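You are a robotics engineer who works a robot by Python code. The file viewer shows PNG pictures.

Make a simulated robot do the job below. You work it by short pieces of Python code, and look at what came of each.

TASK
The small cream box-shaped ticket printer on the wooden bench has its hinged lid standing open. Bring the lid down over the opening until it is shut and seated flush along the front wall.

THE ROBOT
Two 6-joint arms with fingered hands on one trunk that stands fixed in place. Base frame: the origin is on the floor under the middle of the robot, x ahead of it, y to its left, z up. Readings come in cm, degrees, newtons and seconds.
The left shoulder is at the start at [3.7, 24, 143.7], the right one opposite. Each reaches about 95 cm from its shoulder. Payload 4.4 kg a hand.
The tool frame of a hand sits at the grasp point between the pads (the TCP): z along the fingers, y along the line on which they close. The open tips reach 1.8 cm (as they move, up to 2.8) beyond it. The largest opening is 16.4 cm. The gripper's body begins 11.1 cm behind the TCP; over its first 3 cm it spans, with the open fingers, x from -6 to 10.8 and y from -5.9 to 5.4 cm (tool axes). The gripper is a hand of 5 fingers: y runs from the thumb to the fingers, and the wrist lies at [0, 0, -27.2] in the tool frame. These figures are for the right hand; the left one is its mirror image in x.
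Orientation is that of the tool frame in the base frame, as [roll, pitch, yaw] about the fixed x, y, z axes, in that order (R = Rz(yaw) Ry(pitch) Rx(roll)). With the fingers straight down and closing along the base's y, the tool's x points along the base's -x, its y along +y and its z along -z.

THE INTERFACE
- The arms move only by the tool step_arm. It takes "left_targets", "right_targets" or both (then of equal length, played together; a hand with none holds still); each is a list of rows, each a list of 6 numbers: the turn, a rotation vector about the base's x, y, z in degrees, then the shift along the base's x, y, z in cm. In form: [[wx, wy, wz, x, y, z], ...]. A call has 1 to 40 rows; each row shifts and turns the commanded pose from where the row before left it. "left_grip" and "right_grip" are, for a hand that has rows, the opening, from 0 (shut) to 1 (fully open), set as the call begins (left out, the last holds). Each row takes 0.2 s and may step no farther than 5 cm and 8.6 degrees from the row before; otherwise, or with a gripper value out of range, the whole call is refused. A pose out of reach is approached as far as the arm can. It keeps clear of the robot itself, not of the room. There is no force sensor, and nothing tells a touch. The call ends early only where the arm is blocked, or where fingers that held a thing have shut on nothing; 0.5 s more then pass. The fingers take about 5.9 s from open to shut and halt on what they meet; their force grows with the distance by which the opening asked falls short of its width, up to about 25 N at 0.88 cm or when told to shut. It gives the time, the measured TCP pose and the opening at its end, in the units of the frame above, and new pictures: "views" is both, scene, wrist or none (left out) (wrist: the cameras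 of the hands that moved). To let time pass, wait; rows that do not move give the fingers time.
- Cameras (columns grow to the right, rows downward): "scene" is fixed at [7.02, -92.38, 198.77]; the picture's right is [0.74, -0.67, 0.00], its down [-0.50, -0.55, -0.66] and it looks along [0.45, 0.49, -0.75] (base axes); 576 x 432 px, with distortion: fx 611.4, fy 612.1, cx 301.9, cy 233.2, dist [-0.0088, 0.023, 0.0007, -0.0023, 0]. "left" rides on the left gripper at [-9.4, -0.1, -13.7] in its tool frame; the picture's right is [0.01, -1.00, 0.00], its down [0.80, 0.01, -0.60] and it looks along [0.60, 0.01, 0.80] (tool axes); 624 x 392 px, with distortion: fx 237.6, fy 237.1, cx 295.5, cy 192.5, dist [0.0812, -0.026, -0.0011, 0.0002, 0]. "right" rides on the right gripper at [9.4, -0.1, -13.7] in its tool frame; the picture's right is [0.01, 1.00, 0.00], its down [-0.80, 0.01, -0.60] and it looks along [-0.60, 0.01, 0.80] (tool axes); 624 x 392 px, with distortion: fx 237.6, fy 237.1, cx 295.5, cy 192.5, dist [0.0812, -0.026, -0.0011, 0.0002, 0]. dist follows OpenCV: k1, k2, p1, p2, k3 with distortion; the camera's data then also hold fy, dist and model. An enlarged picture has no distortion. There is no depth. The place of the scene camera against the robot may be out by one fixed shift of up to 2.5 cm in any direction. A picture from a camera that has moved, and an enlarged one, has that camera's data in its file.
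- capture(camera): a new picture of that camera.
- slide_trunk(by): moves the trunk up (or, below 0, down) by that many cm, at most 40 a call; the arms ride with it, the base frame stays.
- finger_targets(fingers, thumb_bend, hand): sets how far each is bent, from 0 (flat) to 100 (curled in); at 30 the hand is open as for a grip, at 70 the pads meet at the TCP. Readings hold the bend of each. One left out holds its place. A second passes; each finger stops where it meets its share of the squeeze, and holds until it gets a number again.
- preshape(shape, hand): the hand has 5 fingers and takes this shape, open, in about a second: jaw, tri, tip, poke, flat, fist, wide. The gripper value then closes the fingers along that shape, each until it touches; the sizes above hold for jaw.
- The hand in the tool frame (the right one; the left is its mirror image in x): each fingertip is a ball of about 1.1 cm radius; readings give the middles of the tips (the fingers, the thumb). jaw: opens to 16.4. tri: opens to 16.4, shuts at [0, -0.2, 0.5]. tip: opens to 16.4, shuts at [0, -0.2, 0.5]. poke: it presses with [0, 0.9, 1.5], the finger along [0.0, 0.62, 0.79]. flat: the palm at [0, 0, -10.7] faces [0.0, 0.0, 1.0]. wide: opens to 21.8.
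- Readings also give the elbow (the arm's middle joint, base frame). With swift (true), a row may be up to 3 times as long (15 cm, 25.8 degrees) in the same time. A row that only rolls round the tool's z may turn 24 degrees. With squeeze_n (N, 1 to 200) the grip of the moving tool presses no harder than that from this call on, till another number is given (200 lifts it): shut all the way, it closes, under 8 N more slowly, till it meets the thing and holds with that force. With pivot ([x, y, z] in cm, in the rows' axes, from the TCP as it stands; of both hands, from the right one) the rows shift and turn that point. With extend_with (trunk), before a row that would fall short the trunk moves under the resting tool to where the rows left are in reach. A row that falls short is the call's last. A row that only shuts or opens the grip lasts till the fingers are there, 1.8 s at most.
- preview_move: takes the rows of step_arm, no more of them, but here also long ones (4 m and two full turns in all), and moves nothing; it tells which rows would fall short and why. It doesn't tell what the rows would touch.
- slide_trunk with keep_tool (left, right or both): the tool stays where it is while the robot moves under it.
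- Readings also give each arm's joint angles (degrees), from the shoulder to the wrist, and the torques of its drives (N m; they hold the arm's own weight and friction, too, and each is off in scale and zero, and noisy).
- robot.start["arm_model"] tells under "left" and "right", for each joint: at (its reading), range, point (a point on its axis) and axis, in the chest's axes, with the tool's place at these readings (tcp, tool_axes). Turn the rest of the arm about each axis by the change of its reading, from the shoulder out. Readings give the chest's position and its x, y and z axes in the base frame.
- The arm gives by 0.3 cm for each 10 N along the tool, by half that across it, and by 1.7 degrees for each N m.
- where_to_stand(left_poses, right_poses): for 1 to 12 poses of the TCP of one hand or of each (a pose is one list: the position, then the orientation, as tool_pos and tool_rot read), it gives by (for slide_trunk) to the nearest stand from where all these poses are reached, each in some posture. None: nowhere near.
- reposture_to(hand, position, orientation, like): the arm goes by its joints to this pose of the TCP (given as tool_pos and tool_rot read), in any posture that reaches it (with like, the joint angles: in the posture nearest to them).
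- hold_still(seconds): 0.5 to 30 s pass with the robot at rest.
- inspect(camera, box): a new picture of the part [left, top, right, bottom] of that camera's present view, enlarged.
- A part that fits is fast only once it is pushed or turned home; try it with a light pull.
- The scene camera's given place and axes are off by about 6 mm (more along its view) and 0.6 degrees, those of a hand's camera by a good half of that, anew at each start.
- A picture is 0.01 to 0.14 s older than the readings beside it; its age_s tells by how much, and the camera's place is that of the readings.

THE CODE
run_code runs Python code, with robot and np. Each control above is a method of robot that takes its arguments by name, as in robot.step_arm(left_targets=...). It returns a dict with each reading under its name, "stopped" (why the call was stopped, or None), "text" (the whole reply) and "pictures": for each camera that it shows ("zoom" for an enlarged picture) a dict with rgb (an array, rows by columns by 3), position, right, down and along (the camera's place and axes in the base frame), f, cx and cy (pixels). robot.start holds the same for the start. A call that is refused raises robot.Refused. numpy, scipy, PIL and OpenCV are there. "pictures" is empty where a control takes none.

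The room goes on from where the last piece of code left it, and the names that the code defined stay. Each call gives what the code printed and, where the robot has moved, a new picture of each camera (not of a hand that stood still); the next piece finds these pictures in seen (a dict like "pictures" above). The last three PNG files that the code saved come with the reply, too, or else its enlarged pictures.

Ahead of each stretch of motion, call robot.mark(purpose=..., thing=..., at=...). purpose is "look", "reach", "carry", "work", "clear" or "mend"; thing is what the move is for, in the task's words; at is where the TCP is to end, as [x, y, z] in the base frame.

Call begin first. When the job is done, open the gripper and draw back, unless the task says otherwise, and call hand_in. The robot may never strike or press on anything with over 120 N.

Request:
begin()

```text
The code runs in /workdir/runs/start0.
time: 0.0
left_tool_pos: [65.17, 24.1, 106.07]
left_tool_rot: [179.9, -0.2, 180.0]
left_grip_width: 16.38
left_shape: jaw
left_bend: [30.0, 30.0]
left_fingertips: [[-4.32, 9.25, 0.55], [-1.4, 9.3, 0.64], [1.46, 9.33, 0.67], [4.37, 9.3, 0.58], [0.02, -9.71, 0.3]]
left_joint angles: [51.7, 14.6, 0.0, 61.2, 16.9, -111.0, 98.4]
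left_joint torques: [24.69, 4.64, 2.1, 13.98, -0.38, -0.54, 0.55]
left_elbow: [33.36, 28.17, 124.42]
right_tool_pos: [23.2, -87.05, 134.57]
right_tool_rot: [179.9, -0.1, -179.8]
right_grip_width: 16.37
right_shape: jaw
right_bend: [30.0, 30.0]
right_fingertips: [[4.24, 9.28, 0.66], [1.37, 9.4, 0.69], [-1.43, 9.23, 0.68], [-4.24, 9.31, 0.74], [-0.01, -9.61, 0.42]]
right_joint angles: [45.7, 95.3, 0.0, 22.7, -128.5, 113.6, 26.3]
right_joint torques: [8.37, 21.7, 0.05, 5.08, -0.12, 0.19, 0.01]
right_elbow: [10.87, -58.1, 150.97]
trunk travel left (down, up): [-68.1, 6.1]
chest position: [0.89, -0.45, 142.75]
chest axes: [[1.0, 0.0, -0.0065], [0.0, 1.0, 0.0037], [0.0065, -0.0037, 1.0]]
at 0 s; pictures: scene, right, left
```

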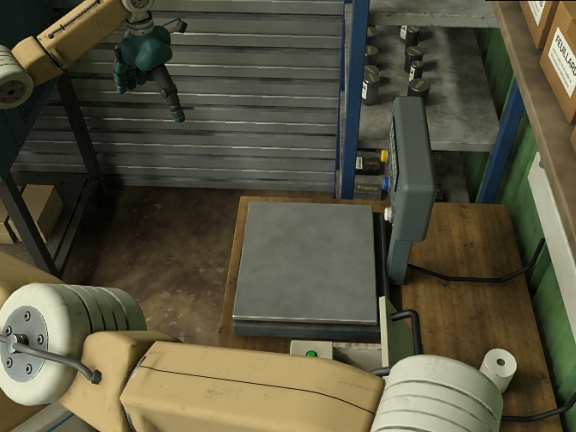

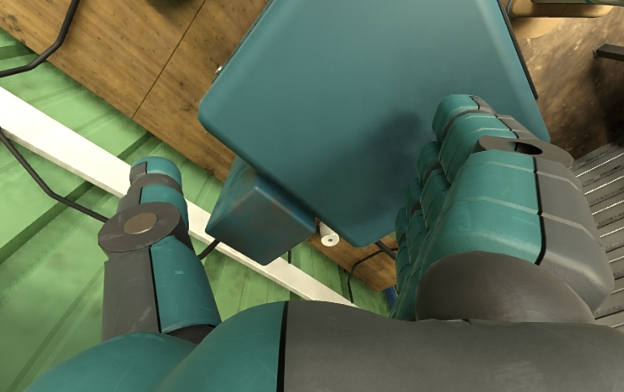

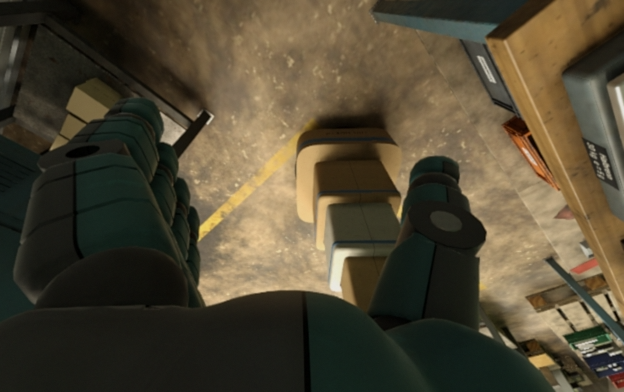

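```python
import json
from PIL import Image
print(robot.start.keys())
for k,v in robot.start['pictures'].items():
    print(k,{a:b for a,b in v.items() if a!='rgb'})
print(robot.start['arm_model'])
r=robot.inspect(camera='scene',box=[260,270,476,432])
r2=robot.inspect(camera='scene',box=[200,80,576,432])
```

```text
dict_keys(['stopped', 'text', 'time', 'left_tool_pos', 'left_tool_rot', 'left_grip_width', 'left_shape', 'left_bend', 'left_fingertips', 'left_joint angles', 'left_joint torques', 'left_elbow', 'right_tool_pos', 'right_tool_rot', 'right_grip_width', 'right_shape', 'right_bend', 'right_fingertips', 'right_joint angles', 'right_joint torques', 'right_elbow', 'trunk travel left (down, up)', 'chest position', 'chest axes', 'pictures', 'arm_model'])
scene {'position': array([  7.02, -92.38, 198.77]), 'right': array([ 0.739 , -0.6737,  0.    ]), 'down': array([-0.5048, -0.5537, -0.6623]), 'along': array([ 0.4462,  0.4894, -0.7493]), 'f': 611.4, 'cx': 301.9, 'cy': 233.2, 'fy': 612.1, 'dist': array([-0.0088,  0.023 ,  0.0007, -0.0023,  0.    ]), 'model': 'radial', 'age_s': 0.037}
right {'position': array([ 13.78, -87.23, 148.45]), 'right': array([-0.0127,  0.9999,  0.0016]), 'down': array([0.8013, 0.0092, 0.5981]), 'along': array([ 0.598 ,  0.0089, -0.8014]), 'f': 237.6, 'cx': 295.5, 'cy': 192.5, 'fy': 237.1, 'dist': array([ 0.0812, -0.026 , -0.0011,  0.0002,  0.    ]), 'model': 'radial', 'age_s': 0.021}
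left {'position': array([ 74.8 ,  23.98, 119.9 ]), 'right': array([-0.0128, -0.9999, -0.0024]), 'down': array([-0.7996,  0.0088,  0.6004]), 'along': array([-0.6004,  0.0096, -0.7997]), 'f': 237.6, 'cx': 295.5, 'cy': 192.5, 'fy': 237.1, 'dist': array([ 0.0812, -0.026 , -0.0011,  0.0002,  0.    ]), 'model': 'radial', 'age_s': 0.026}
{'left': {'at': [51.66, 14.63, 0.0, 61.16, 16.87, -111.05, 98.35], 'range': [[-66.0, 170.0], [-23.0, 147.0], [0.0, 0.0], [2.0, 144.0], [-164.0, 164.0], [-115.0, 115.0], [-172.0, 172.0]], 'point': [[1.19, 17.57, 0.05], [2.86, 24.53, 0.8], [11.2, 26.0, -5.57], [32.58, 28.71, -18.13], [43.39, 28.03, -17.01], [63.8, 25.06, -8.8], [63.86, 25.03, -14.3]], 'axis': [[0.0016, -0.9564, -0.292], [0.6161, -0.229, 0.7536], [0.0, 0.0, 0.0], [-0.0335, -0.9635, -0.2655], [-0.9193, 0.1339, -0.3701], [-0.1458, -0.9893, 0.0043], [-0.011, 0.0059, 0.9999]], 'slides': [False, False, False, False, False, False, False], 'tcp': [64.1, 24.9, -36.0], 'tool_axes': [[-0.9999, 0.0005, -0.011], [0.0006, 1.0, -0.0059], [0.011, -0.0059, -0.9999]]}, 'right': {'at': [45.72, 95.35, 0.0, 22.68, -128.54, 113.62, 26.29], 'range': [[-66.0, 170.0], [-23.0, 147.0], [0.0, 0.0], [2.0, 144.0], [-164.0, 164.0], [-115.0, 115.0], [-172.0, 172.0]], 'point': [[1.19, -16.52, 0.17], [2.71, -23.52, 0.82], [4.26, -33.88, 2.49], [10.02, -57.4, 8.49], [12.42, -67.72, 11.0], [21.35, -85.89, 20.09], [21.41, -85.93, 14.59]], 'axis': [[-0.0017, -0.9542, 0.299], [-0.6943, -0.2141, -0.6872], [0.0, 0.0, 0.0], [-0.7048, 0.0085, 0.7094], [0.4024, -0.8187, 0.4096], [0.8961, 0.4438, 0.0066], [0.0103, -0.0059, -0.9999]], 'slides': [False, False, False, False, False, False, False], 'tcp': [21.63, -86.05, -7.11], 'tool_axes': [[-0.9999, -0.0009, -0.0103], [-0.0008, 1.0, -0.0059], [0.0103, -0.0059, -0.9999]]}}
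at 0 s; pictures: 002_zoom.png, 003_zoom.png
```

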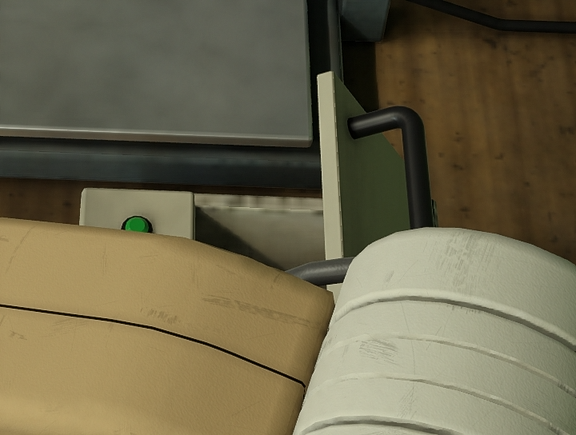

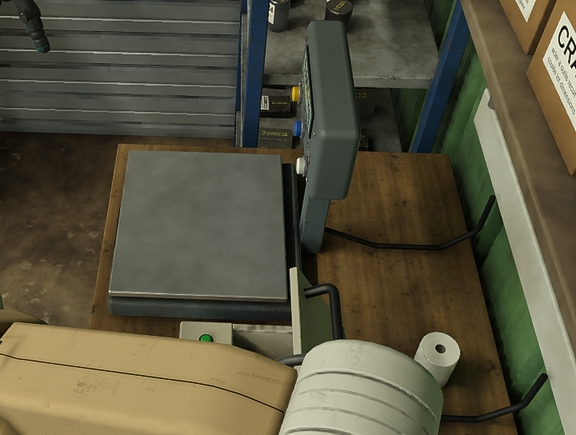

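```python
r=robot.inspect(camera='right',box=[180,130,460,330])
r=robot.inspect(camera='right',box=[400,0,624,180])
r=robot.inspect(camera='left',box=[400,0,624,300])
```

```text
at 0 s; pictures: 004_zoom.png, 005_zoom.png, 006_zoom.png
```

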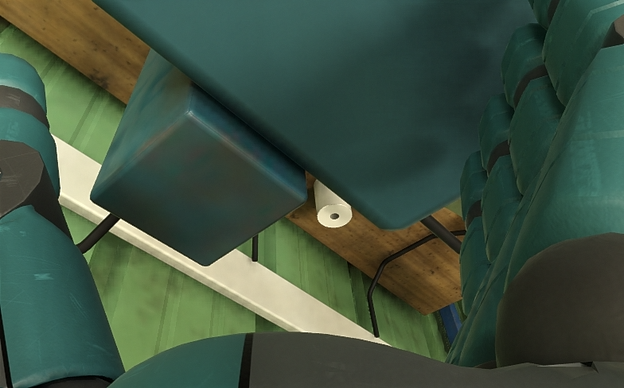

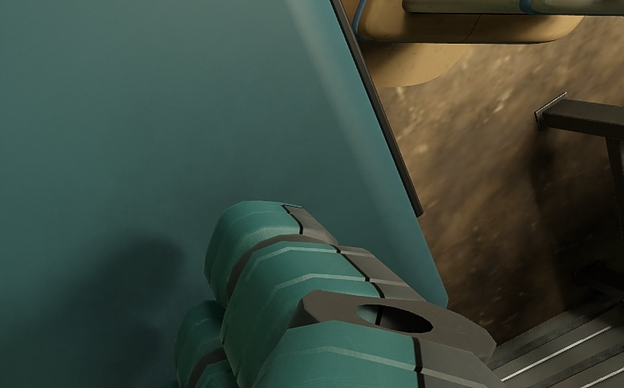

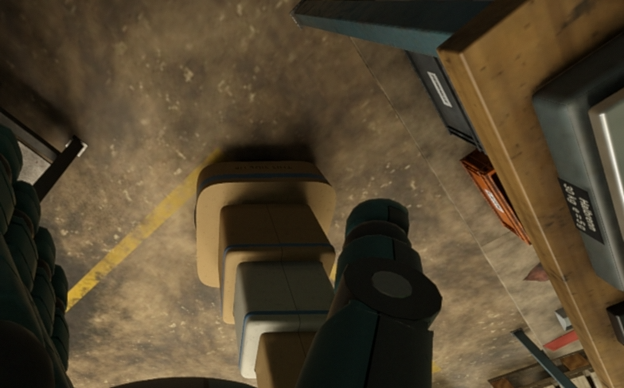

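```python
import cv2
np.set_printoptions(precision=2,suppress=True)
def ray(p,u,v):
    K=np.array([[p['f'],0,p['cx']],[0,p.get('fy',p['f']),p['cy']],[0,0,1]])
    d=np.array(p.get('dist',np.zeros(5)),float)
    x,y=cv2.undistortPoints(np.array([[[u,v]]],float),K,d)[0,0]
    r=np.array(p['right'])*x+np.array(p['down'])*y+np.array(p['along'])
    return np.array(p['position'],float),r/np.linalg.norm(r)
def tri(*rs):
    A=np.zeros((3,3));b=np.zeros(3)
    for o,d in rs:
        M=np.eye(3)-np.outer(d,d);A+=M;b+=M@o
    x=np.linalg.solve(A,b)
    return x,[round(float(np.linalg.norm(np.cross(x-o,d))),2) for o,d in rs]
def onz(p,u,v,z):
    o,d=ray(p,u,v);return o+d*(z-o[2])/d[2]
def proj(p,X):
    X=np.atleast_2d(X)-np.array(p['position'])
    c=np.stack([X@np.array(p['right']),X@np.array(p['down']),X@np.array(p['along'])],1)
    K=np.array([[p['f'],0,p['cx']],[0,p.get('fy',p['f']),p['cy']],[0,0,1]])
    return cv2.projectPoints(c,np.zeros(3),np.zeros(3),K,np.array(p.get('dist',np.zeros(5)),float))[0][:,0]
P0=robot.start['pictures'];S=P0['scene']
print('roll',tri(ray(S,500.5,362),ray(P0['right'],330,240)))
print('bench corner',tri(ray(S,241,196),ray(P0['left'],488,38)))
for z in (75,80,85,90,95,100):
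    print(z,onz(S,241,196,z),onz(S,220,340,z),onz(S,505,204,z),'printer',onz(S,291,341,z),onz(S,382,343,z),onz(S,382,297,z+15))
```

```text
roll (array([ 77.35, -74.  ,  91.12]), [0.17, 0.17])
bench corner (array([71.35,  1.72, 85.7 ]), [0.02, 0.02])
75 [77.42 10.63 75.  ] [ 44.13 -23.25  75.  ] [130.63 -42.11  75.  ] printer [ 56.22 -34.65  75.  ] [ 71.54 -49.38  75.  ] [ 72.21 -46.75  90.  ]
80 [74.58  6.47 80.  ] [ 42.64 -26.05  80.  ] [125.63 -44.14  80.  ] printer [ 54.23 -36.99  80.  ] [ 68.93 -51.12  80.  ] [ 69.21 -48.85  95.  ]
85 [71.73  2.31 85.  ] [ 41.14 -28.84  85.  ] [120.64 -46.17  85.  ] printer [ 52.24 -39.32  85.  ] [ 66.33 -52.85  85.  ] [ 66.22 -50.95 100.  ]
90 [68.89 -1.86 90.  ] [ 39.64 -31.63  90.  ] [115.65 -48.21  90.  ] printer [ 50.26 -41.65  90.  ] [ 63.72 -54.59  90.  ] [ 63.22 -53.04 105.  ]
95 [66.04 -6.02 95.  ] [ 38.14 -34.42  95.  ] [110.65 -50.24  95.  ] printer [ 48.27 -43.98  95.  ] [ 61.11 -56.33  95.  ] [ 60.22 -55.14 110.  ]
100 [ 63.2  -10.18 100.  ] [ 36.64 -37.22 100.  ] [105.66 -52.27 100.  ] printer [ 46.28 -46.31 100.  ] [ 58.51 -58.07 100.  ] [ 57.23 -57.24 115.  ]
at 0 s; pictures: none, as the robot has not moved
```

```python
p1=onz(S,241,196,85.7);p2=onz(S,220,340,85.7)
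B=(p1-p2);B/=np.linalg.norm(B);A=np.array([B[1],-B[0],0]);Z=np.array([0,0,1.])
print(A,B)
def ab(X): X=np.array(X);return np.array([X@A,X@B,X[2]])
def xyz(a,b,z): return a*A+b*B+z*Z
R0=P0['right']
for z in (110,115,120,125,130):
    print(z,[ab(onz(R0,u,v,z)) for u,v in((360,246),(200,112),(549,142))])
print('col',ab(onz(S,398,283,85.7)))
for z in (115,120,125,130,135): print(z,ab(onz(S,410,97,z)),ab(onz(S,418,190,z)))
print('tcp',ab(robot.start['right_tool_pos']))
from scipy.spatial.transform import Rotation as Rot
cur=np.array(robot.start['right_tool_pos'])
goal=xyz(79,-8,133)
n=10
rows=[[0,0,45/n,*((goal-cur)/n)] for i in range(n)]
print(goal,robot.preview_move(right_targets=rows)['text'])
```

```text
[ 0.71 -0.7   0.  ] [0.7  0.71 0.  ]
110 [array([ 91.47,  -9.81, 110.  ]), array([ 90.63, -54.14, 110.  ]), array([ 53.87,  -9.83, 110.  ])]
115 [array([ 88.8 , -15.37, 115.  ]), array([ 88.07, -53.94, 115.  ]), array([ 56.09, -15.39, 115.  ])]
120 [array([ 86.14, -20.93, 120.  ]), array([ 85.52, -53.73, 120.  ]), array([ 58.32, -20.95, 120.  ])]
125 [array([ 83.47, -26.49, 125.  ]), array([ 82.96, -53.53, 125.  ]), array([ 60.54, -26.51, 125.  ])]
130 [array([ 80.8 , -32.05, 130.  ]), array([ 80.4 , -53.33, 130.  ]), array([ 62.76, -32.06, 130.  ])]
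col [88.74 24.43 85.7 ]
115 [ 90.11  55.33 115.  ] [ 89.24  25.1  115.  ]
120 [ 88.9   48.39 120.  ] [ 88.08  19.96 120.  ]
125 [ 87.68  41.45 125.  ] [ 86.91  14.82 125.  ]
130 [ 86.47  34.5  130.  ] [ 85.75   9.68 130.  ]
135 [ 85.25  27.56 135.  ] [ 84.59   4.55 135.  ]
tcp [ 77.55 -45.84 134.57]
[ 50.75 -61.07 133.  ] right hand would fall short: row 5, 6, 7, 8, 9, 10 (row 5: joint 5 at its end (1 is at the shoulder); short by 1.1 cm and 1.0 degrees; no clear posture reaches the last pose from here; it does with the tool turned by [-11.0, -11.0, 0.0] degrees about the base axes; with extend_with the robot looks for a place from which the rows are in reach)
right fingertips at the last pose, as now bent (base frame): [[40.8, -57.0, 132.4], [42.8, -55.0, 132.4], [44.8, -53.0, 132.4], [46.9, -51.0, 132.4], [57.2, -67.4, 132.8]]
at 0 s; pictures: scene
```

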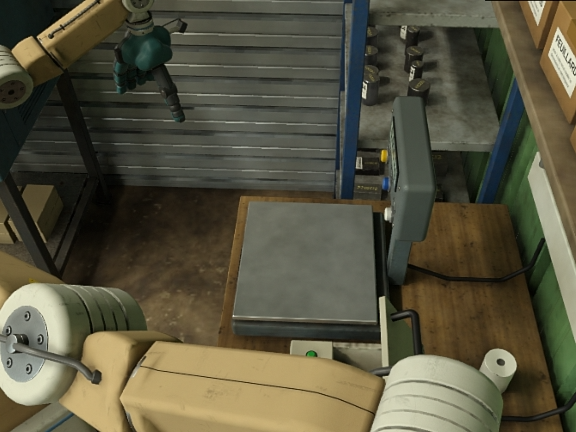

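```python
from scipy.spatial.transform import Slerp
def Rof(e): return Rot.from_euler('xyz',e,degrees=True)
def Rtool(tilt):
    # fingers down, tool y = -A ; tilt>0: fingers lean toward +A (away from robot)
    R=Rot.from_matrix(np.stack([-B,-A,-Z],1))
    return Rot.from_rotvec(-B*np.radians(tilt))*R
print(Rtool(15).as_matrix())
def rows_from(p0,R0_,poses):
    rows=[];p=np.array(p0,float);R=R0_
    for q,Q in poses:
        rows.append([*np.degrees((Q*R.inv()).as_rotvec()),*(np.array(q)-p)]);p=np.array(q);R=Q
    return [[float(x) for x in r] for r in rows]
Rc=Rof(robot.start['right_tool_rot'])
c=ab(cur)
for tl,ze in ((8,126),(12,126),(15,126)):
    sl=Slerp([0,1],Rot.concatenate([Rc,Rtool(tl)]))
    poses=[]
    n=12
    for i in range(1,n+1):
        t=i/n; s=t*t*(3-2*t)*0.6+0.4*t
        zz=c[2]+(ze-c[2])*max(0,(s-0.45)/0.55)**2
        poses.append((xyz(c[0]+(80-c[0])*s,c[1]+(-6-c[1])*s,zz),sl(s)))
    rows=rows_from(cur,Rc,poses)
    print(tl,ze,np.linalg.norm(np.array(rows)[:,3:],axis=1).max(),robot.preview_move(right_targets=rows)['text'])
```

```text
[[-0.7  -0.69  0.18]
 [-0.71  0.68 -0.18]
 [ 0.   -0.26 -0.97]]
8 126 4.34281109216037 right hand would fall short: row 8 (row 8: joint 5 at its end (1 is at the shoulder); short by 2.1 cm and 2.0 degrees; the last pose is in reach with the trunk moved by 5.0 cm; with extend_with the robot looks for a place from which the rows are in reach)
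right fingertips at the last pose, as now bent (base frame): [[43.1, -56.5, 124.1], [45.1, -54.5, 124.1], [47.1, -52.5, 124.2], [49.1, -50.4, 124.2], [59.4, -66.6, 127.2]]
12 126 4.34281109216037 every row is in reach
right fingertips at the last pose, as now bent (base frame): [[43.2, -56.7, 123.5], [45.2, -54.6, 123.5], [47.2, -52.6, 123.5], [49.2, -50.5, 123.5], [59.3, -66.5, 127.8]]
15 126 4.34281109216037 right hand would fall short: row 4 (row 4: the arm can't take that pose from this posture; short by 0.8 cm and 1.0 degrees; another posture of the arm reaches the last pose; with extend_with the robot looks for a place from which the rows are in reach)
right fingertips at the last pose, as now bent (base frame): [[43.3, -56.8, 123.0], [45.3, -54.7, 123.1], [47.3, -52.7, 123.1], [49.3, -50.6, 123.1], [59.2, -66.5, 128.3]]
at 0 s; pictures: scene
```

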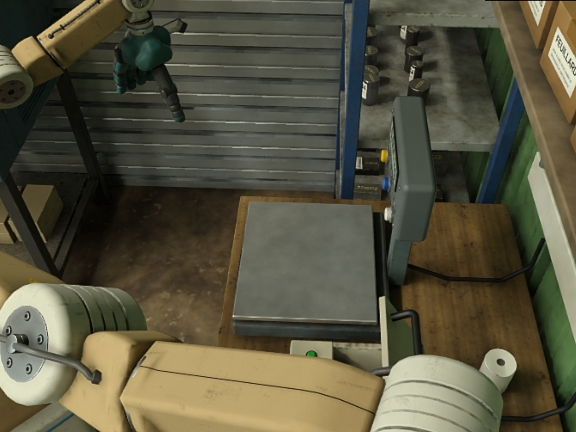

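```python
tl,ze=12,126
sl=Slerp([0,1],Rot.concatenate([Rc,Rtool(tl)]))
poses=[];n=12
for i in range(1,n+1):
    t=i/n; s=t*t*(3-2*t)*0.6+0.4*t
    zz=c[2]+(ze-c[2])*max(0,(s-0.45)/0.55)**2
    poses.append((xyz(c[0]+(80-c[0])*s,c[1]+(-6-c[1])*s,zz),sl(s)))
rows=rows_from(cur,Rc,poses)
robot.mark(purpose='reach',thing='hinged lid of the ticket printer',at=[float(x) for x in poses[-1][0]])
r1=robot.step_arm(right_targets=rows)
print(r1['text'])
```

```text
time: 3.7
left_tool_pos: [65.16, 24.09, 106.1]
left_tool_rot: [179.9, -0.2, 180.0]
left_grip_width: 16.38
left_shape: jaw
left_bend: [30.0, 30.0]
left_fingertips: [[-4.32, 9.25, 0.55], [-1.4, 9.3, 0.64], [1.46, 9.33, 0.67], [4.37, 9.3, 0.58], [0.02, -9.71, 0.3]]
left_joint angles: [51.5, 14.5, 0.0, 61.9, 16.6, -111.5, 98.5]
left_joint torques: [24.27, 4.32, 2.08, 13.51, -0.36, -0.45, 0.53]
left_elbow: [33.58, 28.29, 124.41]
right_tool_pos: [52.9, -59.88, 126.25]
right_tool_rot: [-167.8, 0.0, -134.7]
right_grip_width: 16.37
right_shape: jaw
right_bend: [30.0, 30.0]
right_fingertips: [[4.24, 9.28, 0.66], [1.37, 9.4, 0.69], [-1.43, 9.23, 0.68], [-4.24, 9.31, 0.74], [-0.01, -9.61, 0.42]]
right_joint angles: [38.3, 67.8, 0.0, 82.6, -123.1, 114.8, 44.2]
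right_joint torques: [17.63, 18.35, 0.05, 3.32, -0.27, -0.21, -0.01]
right_elbow: [19.92, -55.03, 136.5]
right joints allow a turn about the tool's z of: [130.0, -210.0]
trunk travel left (down, up): [-68.1, 6.1]
chest position: [1.03, -0.33, 142.75]
chest axes: [[1.0, 0.0001, -0.0078], [0.0, 1.0, 0.0024], [0.0078, -0.0024, 1.0]]
at 4 s; pictures: scene, right
```

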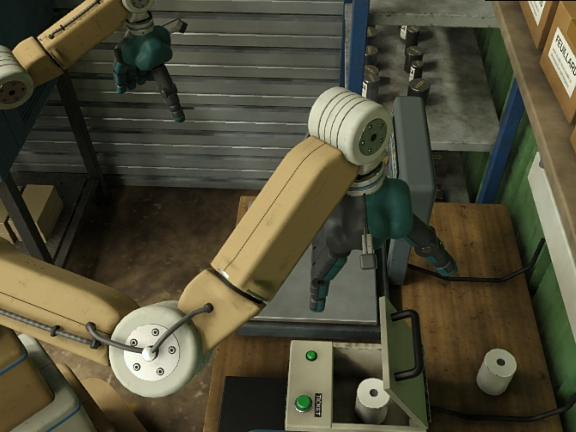

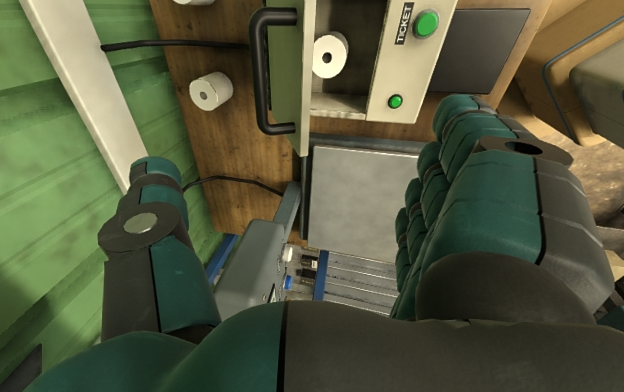

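```python
P1=dict(seen)
zs=robot.inspect(camera='scene',box=[270,288,462,432])['pictures']['zoom']
zr=robot.inspect(camera='right',box=[220,0,490,170])['pictures']['zoom']
for z in (zs,zr): print({a:b for a,b in z.items() if a!='rgb'},z['rgb'].shape)
Image.fromarray(zs['rgb']).resize((zs['rgb'].shape[1]*2,zs['rgb'].shape[0]*2),Image.BICUBIC).save('zs.png')
Image.fromarray(zr['rgb']).resize((zr['rgb'].shape[1]*2,zr['rgb'].shape[0]*2),Image.BICUBIC).save('zr.png')
```

```text
{'position': array([  7.02, -92.38, 198.77]), 'right': array([ 0.74, -0.67,  0.  ]), 'down': array([-0.5 , -0.55, -0.66]), 'along': array([ 0.45,  0.49, -0.75]), 'f': 1830.2, 'cx': 95.3, 'cy': -161.9, 'age_s': 0.038} (435, 576, 3)
{'position': array([ 44.  , -64.66, 139.82]), 'right': array([-0.7 ,  0.68, -0.21]), 'down': array([0.47, 0.67, 0.58]), 'along': array([ 0.54,  0.31, -0.78]), 'f': 565.8, 'cx': 178.7, 'cy': 439.4, 'age_s': 0.022} (388, 624, 3)
at 4 s; pictures: zs.png, zr.png
```

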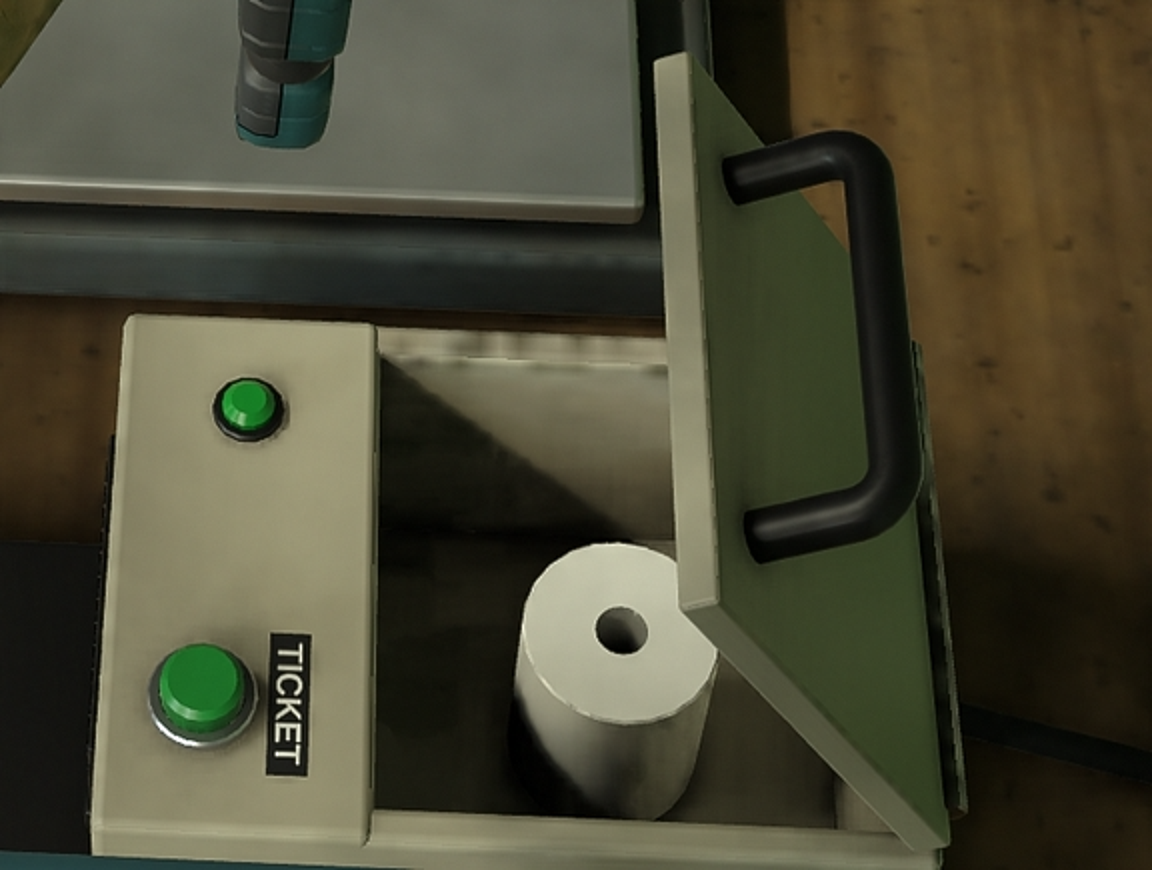

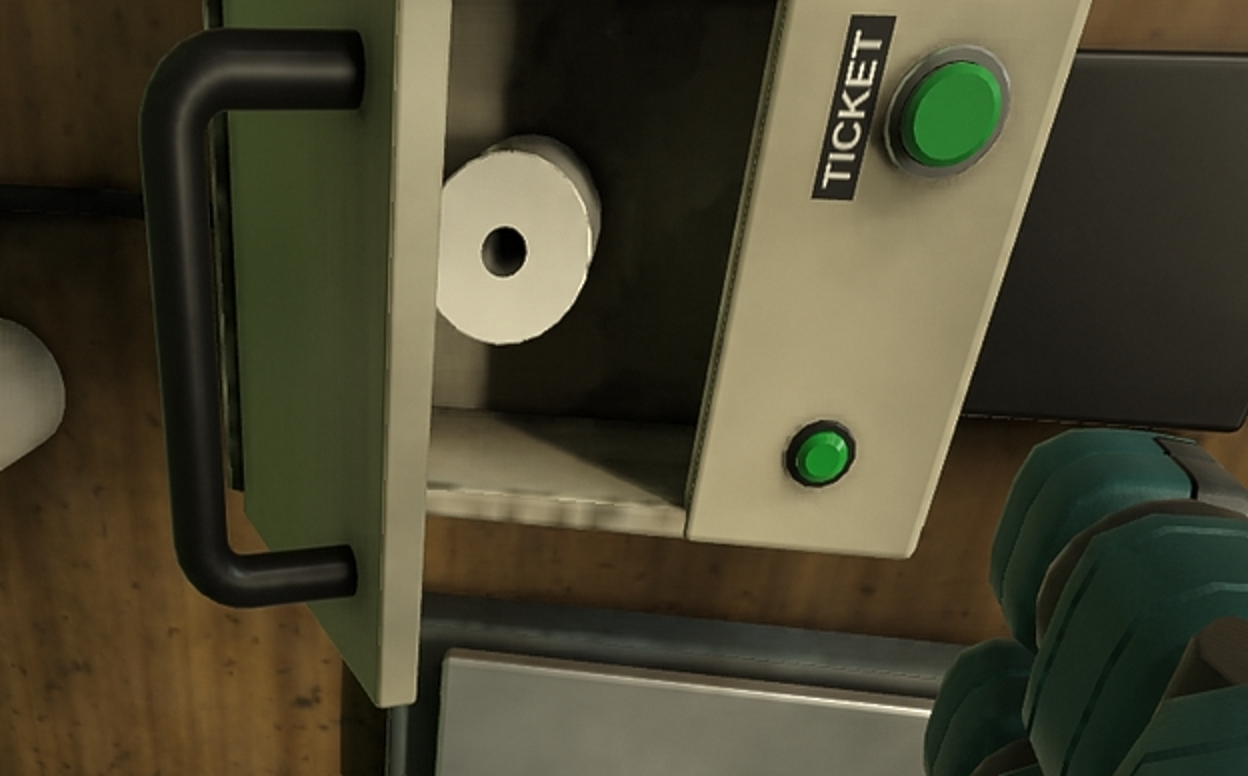

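```python
def h(u,v): return ((u+.5)/2-.5,(v+.5)/2-.5)
pairs={'small btn':((247,399),(824,459)),'big btn':((200,678),(957,111)),'roll':((622,630),(504,251)),
'deck FL':((128,316),(912,556)),'deck BL':((376,325),(688,538)),'lid L in':((655,61),(416,703)),'lid L out':((688,53),(381,708)),
'post L':((730,182),(352,571)),'post R':((752,536),(360,69)),'bar L':((862,162),(208,578)),'bar R':((890,503),(182,72)),'hinge L':((916,343),(236,490))}
T={}
for k,(s_,r_) in pairs.items():
    x,e=tri(ray(zs,*h(*s_)),ray(zr,*h(*r_)));T[k]=x;print(k,ab(x),e)
zd=T['deck BL'][2]
for k,uv,z in (('deck FR',(92,826),zd),('deck BR',(370,838),zd),('lid R in',(680,606),T['lid L in'][2]),('lid R out',(719,602),T['lid L out'][2]),('lid R hinge out',(948,843),zd-.5),('lid R hinge in',(912,848),zd-.8),('hinge R',(957,812),zd-.5),('wall R',(940,852),zd-1)):
    print(k,ab(onz(zs,*h(*uv),z)))
# hand check in the scene camera
Rn=Rof(r1['right_tool_rot']);pn=np.array(r1['right_tool_pos'])
tips=Rn.apply(np.array(r1['right_fingertips']))+pn
print(proj(P1['scene'],tips),proj(P1['right'],tips))
zh=robot.inspect(camera='scene',box=[290,200,470,335])['pictures']['zoom']
im=zh['rgb'].copy()
for u,v in proj(zh,tips): cv2.circle(im,(int(u),int(v)),3,(255,0,0),-1)
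Image.fromarray(im).resize((1152,870)).save('zh.png')
```

```text
small btn [ 69.73  -4.63 101.9 ] [0.49, 0.49]
big btn [ 68.63 -13.62 101.93] [0.44, 0.44]
roll [80.75 -9.68 98.42] [0.09, 0.09]
deck FL [ 65.97  -1.2  100.5 ] [0.59, 0.59]
deck BL [ 73.48  -2.13 102.45] [0.35, 0.35]
lid L in [ 79.62  -5.3  121.19] [0.06, 0.06]
lid L out [ 80.41  -4.99 121.08] [0.17, 0.17]
post L [ 82.01  -5.7  116.27] [0.14, 0.14]
post R [ 82.4  -14.71 113.62] [0.05, 0.05]
bar L [ 85.51  -5.07 116.23] [0.28, 0.28]
bar R [ 85.59 -14.61 115.25] [0.19, 0.19]
hinge L [ 88.95  -2.88 103.59] [0.33, 0.33]
deck FR [ 65.43 -18.15 102.45]
deck BR [ 73.06 -18.21 102.45]
lid R in [ 79.55 -20.67 121.19]
lid R out [ 80.47 -20.48 121.08]
lid R hinge out [ 88.99 -17.53 101.95]
lid R hinge in [ 88.04 -17.58 101.65]
hinge R [ 89.33 -16.63 101.95]
wall R [ 88.84 -17.58 101.45]
[[321.64 311.33]
 [321.28 295.61]
 [322.72 280.57]
 [322.62 266.48]
 [448.77 274.89]] [[446.6  121.97]
 [430.88 163.05]
 [415.21 195.39]
 [405.22 221.67]
 [157.74 178.95]]
at 4 s; pictures: zh.png
```

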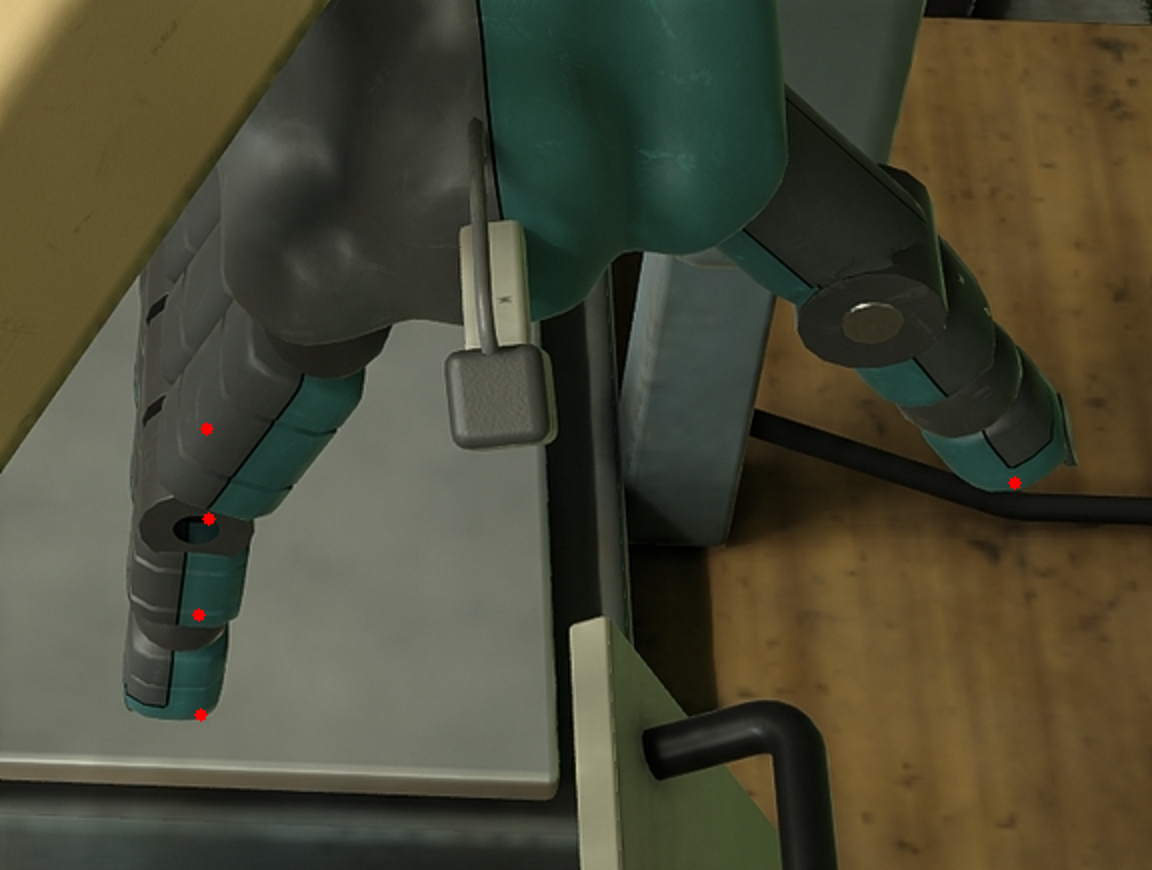

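```python
def zoom(cam,box,name,pts=None):
    z=robot.inspect(camera=cam,box=box)['pictures']['zoom']
    im=np.array(Image.fromarray(z['rgb']).resize((z['rgb'].shape[1]*2,z['rgb'].shape[0]*2),Image.BICUBIC))
    if pts is not None:
        for u,v in proj(z,pts): cv2.circle(im,(int(round(2*u+.5)),int(round(2*v+.5))),3,(255,0,0),-1)
    Image.fromarray(im).save(name);return z
ltips=Rof(r1['left_tool_rot']).apply(np.array(r1['left_fingertips']))+np.array(r1['left_tool_pos'])
za=zoom('scene',[90,20,230,125],'a.png',ltips)
zb=zoom('scene',[340,220,576,397],'b.png')
zc=zoom('right',[80,0,420,260],'c.png')
```

```text
at 4 s; pictures: a.png, b.png, c.png
```

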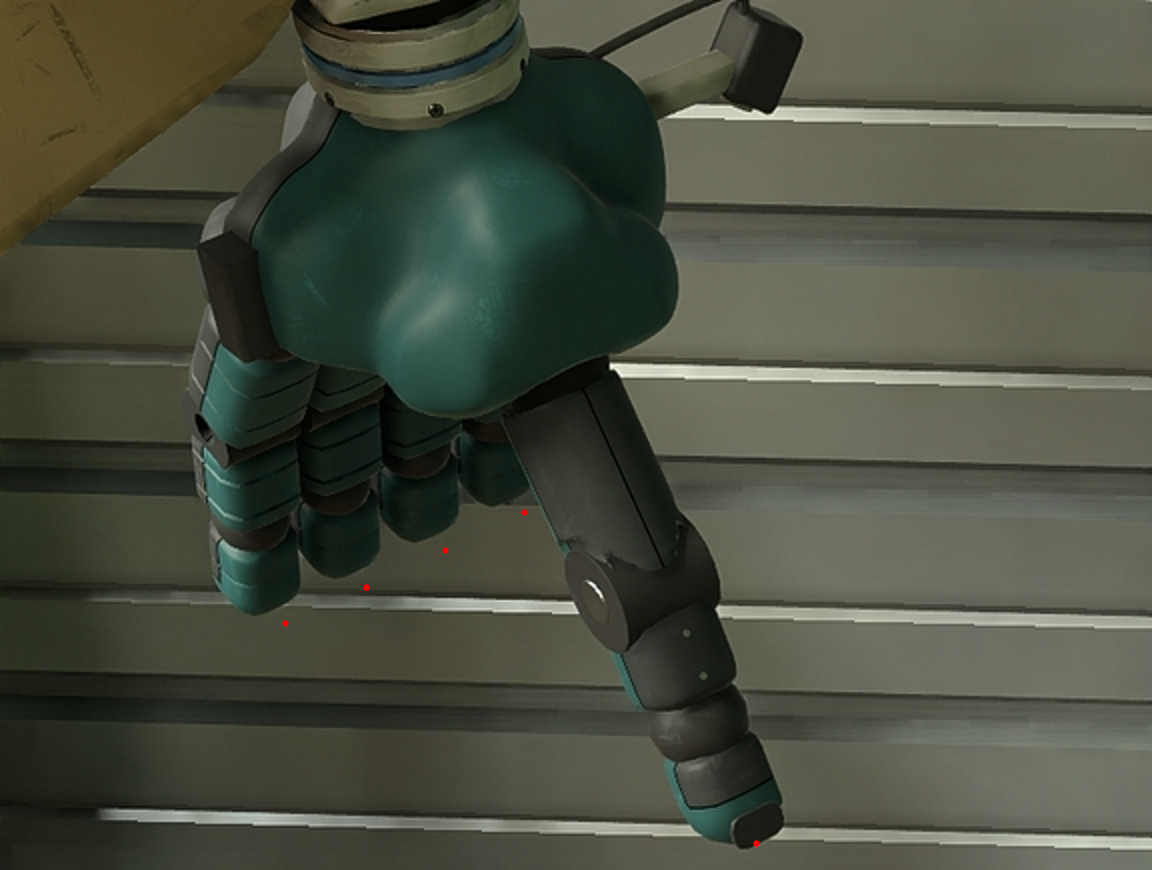

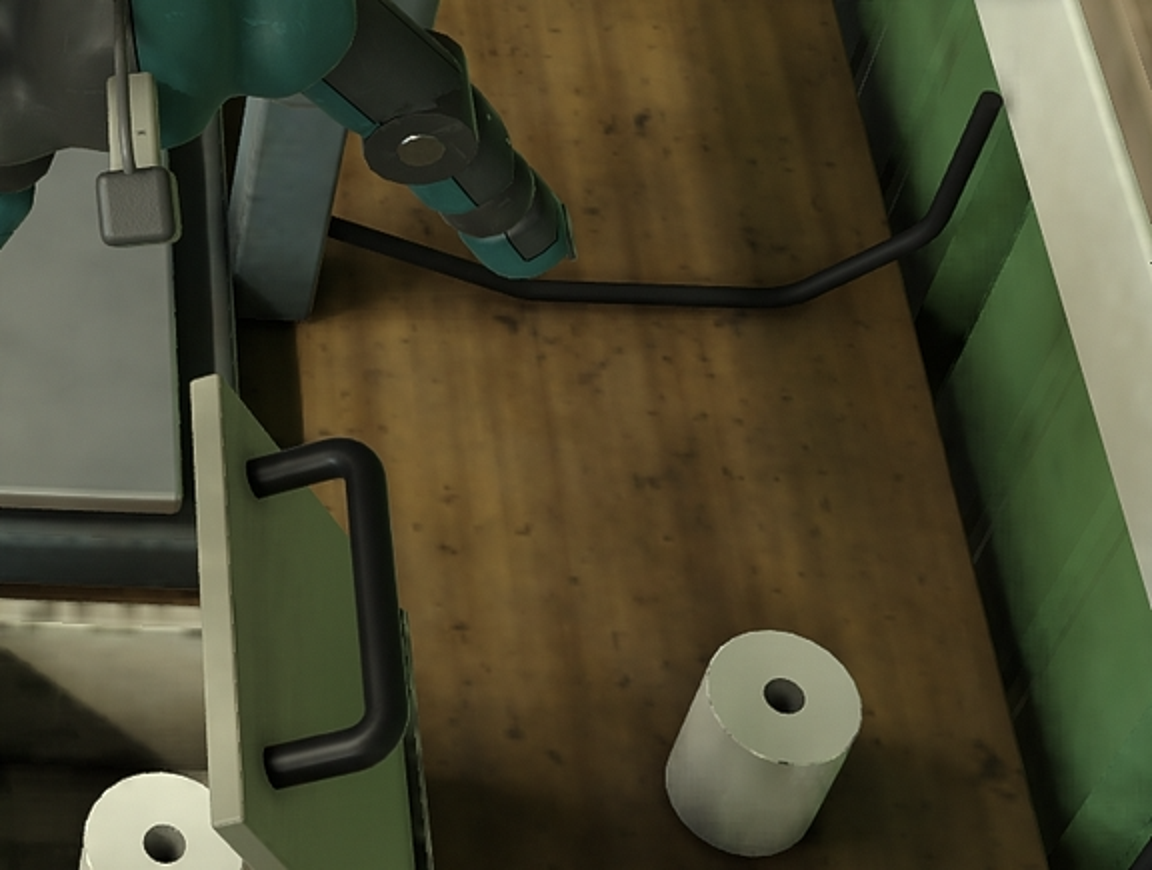

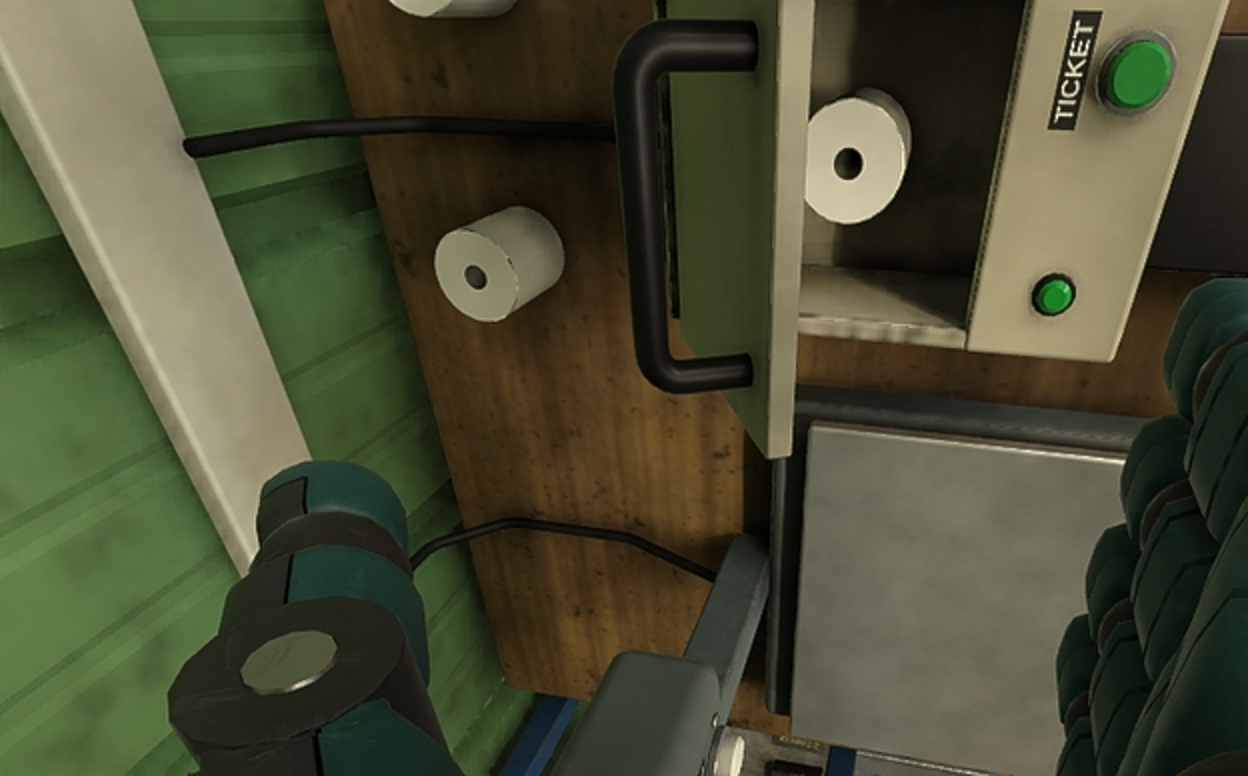

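```python
from scipy.optimize import least_squares
def adj(p,d):
    M=np.stack([p['right'],p['down'],p['along']],1);q=dict(p)
    q['position']=np.array(p['position'])+M@d[:3]
    M2=M@Rot.from_rotvec(np.radians(d[3:6])).as_matrix()
    q['right'],q['down'],q['along']=M2.T;return q
names=['a0','b0','z0','yaw','w','front','L','th','ang','hr','hs','hl','hw','back']
x0=[88.5,-10,101.5,0,8,23,15.3,0.8,62,13,3.5,4.7,7.5,0.0]
def model(m,ang=None):
    a0,b0,z0,yaw,w,front,L,th,an,hr,hs,hl,hw,back=m
    if ang is not None: an=ang
    Ry=Rot.from_euler('z',yaw,degrees=True);a=Ry.apply(A);b=Ry.apply(B);O=xyz(a0,b0,z0)
    u=-a*np.cos(np.radians(an))+Z*np.sin(np.radians(an));n=a*np.sin(np.radians(an))+Z*np.cos(np.radians(an))
    t=th/2
    return {'O':O,'a':a,'b':b,'u':u,'n':n,
     'deck FL':O-a*front+b*w+Z*t,'deck FR':O-a*front-b*w+Z*t,'deck BL':O-a*(L+.1)+b*w+Z*t,'deck BR':O-a*(L+.1)-b*w+Z*t,
     'lid L in':O+u*L+b*w-n*t,'lid L out':O+u*L+b*w+n*t,'lid R in':O+u*L-b*w-n*t,'lid R out':O+u*L-b*w+n*t,
     'lid R hinge out':O-b*w+n*t+u*back,'lid R hinge in':O-b*w-n*t+u*back,'lid L hinge out':O+b*w+n*t+u*back,
     'post L':O+u*hr+n*t+b*hl,'post R':O+u*hr+n*t-b*hl,'bar L':O+u*hr+n*(t+hs)+b*hl,'bar R':O+u*hr+n*(t+hs)-b*hl}
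obsS={'deck FL':(126,314),'deck BL':(378,324),'deck FR':(90,828),'deck BR':(372,839),'lid L in':(654,61),'lid L out':(688,52),'lid R in':(680,607),'lid R out':(719,602),'lid R hinge out':(949,843),'lid R hinge in':(912,849),'post L':(730,182),'post R':(752,536),'bar L':(866,150),'bar R':(897,510)}
obsR={'deck FL':(914,558),'deck BL':(686,539),'lid L in':(416,704),'lid L out':(380,709),'lid L hinge out':(245,512),'post L':(352,571),'post R':(360,69),'bar L':(201,584),'bar R':(172,66)}
free={'small btn':[(zs,0,h(247,399)),(zr,1,h(824,459))],'big btn':[(zs,0,h(200,678)),(zr,1,h(957,111))],'roll':[(zs,0,h(622,630)),(zr,1,h(504,251))],
'roll2':[(zb,0,h(784,695)),(zc,1,h(475,277)),(P0['right'],1,(330.3,240.3))],
'cable1':[(zc,1,h(188,147)),(P0['right'],1,(290,263))],
'cable2':[(zb,0,h(992,98)),(P0['right'],1,(353,302))],
'plate':[(zb,0,h(181,497)),(zc,1,h(811,425))],
'bend':[(zb,0,h(785,297)),(zc,1,h(515,523))],
'benchback':[(P1['scene'],0,(505,204)),(zc,1,h(506,687))]}
f0=np.concatenate([tri(*[ray(p,*uv) for p,_,uv in v])[0] for v in free.values()])
known=[(za,ltips[4],h(730,803)),(zh,tips[0],h(177,672)),(zh,tips[4],h(990,435))]
order=np.argsort(proj(za,ltips[:4])[:,0])
for i,uv in zip(order,((258,578),(339,541),(419,505),(497,470))): known.append((za,ltips[i],h(*uv)))
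def res(x):
    ds,dr,m,f=x[:6],x[6:12],x[12:26],x[26:].reshape(-1,3);D=(ds,dr);M=model(m);r=[]
    r+=list(ds/np.array([1.3,1.3,1.5,.4,.4,.4]))+list(dr/np.array([.25,.25,.35,.25,.25,.25]))
    r+=[(m[12]-7.5),m[13]/.3]
    for k,uv in obsS.items(): r+=list((proj(adj(zs,ds),M[k])[0]-h(*uv))/(2.5 if k[:3] in('bar','pos') else 1.2))
    for k,uv in obsR.items(): r+=list((proj(adj(zr,dr),M[k])[0]-h(*uv))/(2.5 if k[:3] in('bar','pos') else 1.2))
    for X,v in zip(f,free.values()):
        for p,ci,uv in v: r+=list((proj(adj(p,D[ci]),X)[0]-uv)/1.2)
    for p,X,uv in known: r+=list((proj(adj(p,ds),X)[0]-uv)/3)
    return np.array(r)
sol=least_squares(res,np.concatenate([np.zeros(12),x0,f0]),loss='soft_l1')
sd=np.sqrt(np.diag(np.linalg.inv(sol.jac.T@sol.jac)))
ds,dr,m=sol.x[:6],sol.x[6:12],sol.x[12:26]
print(ds,dr,sol.cost)
for n_,v,s_ in zip(names,m,sd[12:26]): print(n_,round(v,2),round(s_,2))
for k,X in zip(free,sol.x[26:].reshape(-1,3)): print(k,ab(X))
print(res(sol.x))
M=model(m)
for k in obsS: print(k,ab(M[k]))
print('machine edge',tri(ray(adj(zs,ds),*h(400,868)),ray(adj(P0['right'],dr),450,197)))
for z in (112,116,118,120,122,124): print(z,ab(onz(adj(zs,ds),*h(200,858),z)),ab(onz(adj(P0['right'],dr),360,246,z)))
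```

```text
[ 1.12  1.6   1.69  0.23 -0.24 -0.01] [-0.3   0.02 -0.05 -0.44  0.04  0.1 ] 51.901337051101194
a0 90.07 0.38
b0 -9.03 0.28
z0 98.62 0.73
yaw -0.19 0.21
w 8.34 0.1
front 24.0 0.36
L 16.86 0.38
th 1.0 0.06
ang 59.58 0.42
hr 14.47 0.36
hs 4.0 0.1
hl 5.47 0.09
hw 7.5 1.0
back 1.66 0.28
small btn [69.95 -3.93 99.7 ]
big btn [ 68.93 -13.43 100.5 ]
roll [81.36 -8.94 95.57]
roll2 [105.64  -1.19  94.47]
cable1 [116.51  -9.26 101.97]
cable2 [116.87  23.4  101.89]
plate [82.7   6.94 94.58]
bend [112.16  24.61  86.28]
benchback [116.4   46.17  88.78]
[  0.86   1.23   1.13   0.57  -0.6   -0.02  -1.19   0.1   -0.14  -1.75
   0.18   0.38   0.     5.54  -0.41  -1.66 -10.27  -2.42   0.73  -0.72
 -11.28  -1.06   0.26   1.46  -0.3    1.21   0.8    2.03  -0.14   0.64
   0.68  -0.33   1.85  -0.09  -0.27   0.55  -0.07   1.03  -0.49  -0.52
   0.12  -0.58   0.17   1.13   7.55   1.51  -0.62  -1.9   -0.13  -1.81
  -0.03   1.07   0.2   -0.53  -0.53  -0.21   1.1    0.3   -0.72   0.33
  -0.03  -0.02  -0.03  -0.03   0.24   0.12   0.22   0.14  -0.22   0.01
  -0.26  -0.02   0.02  -0.05  -0.14  -0.02   0.25  -0.46  -0.18   0.08
   0.28  -0.61  -0.03  -0.02  -0.15   0.02  -0.24   0.03  -0.42   0.
   0.01  -0.04   0.02  -0.09   0.18   0.43   0.12   0.41  -0.12  -0.68
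  -0.89  -0.37   1.95  -0.4   -0.21   0.34   0.03   0.62   0.02   0.54
   0.4    0.03]
deck FL [66.1  -0.61 99.12]
deck BL [73.14 -0.63 99.12]
deck FR [ 66.04 -17.29  99.12]
deck BR [ 73.09 -17.32  99.12]
lid L in [ 81.13  -0.66 112.91]
lid L out [ 81.99  -0.66 113.41]
lid R in [ 81.08 -17.34 112.91]
lid R out [ 81.94 -17.35 113.41]
lid R hinge out [ 89.63 -17.37 100.31]
lid R hinge in [ 88.77 -17.37  99.8 ]
post L [ 83.19  -3.54 111.35]
post R [ 83.16 -14.47 111.35]
bar L [ 86.64  -3.55 113.38]
bar R [ 86.61 -14.48 113.38]
machine edge (array([ 28.97, -73.44, 130.4 ]), [1.29, 1.29])
112 [ 69.33 -23.78 112.  ] [ 91.02 -11.57 112.  ]
116 [ 69.4  -25.54 116.  ] [ 88.84 -16.09 116.  ]
118 [ 69.43 -26.43 118.  ] [ 87.75 -18.35 118.  ]
120 [ 69.47 -27.31 120.  ] [ 86.67 -20.61 120.  ]
122 [ 69.51 -28.19 122.  ] [ 85.58 -22.86 122.  ]
124 [ 69.54 -29.07 124.  ] [ 84.49 -25.12 124.  ]
at 4 s; pictures: none, as the robot has not moved
```

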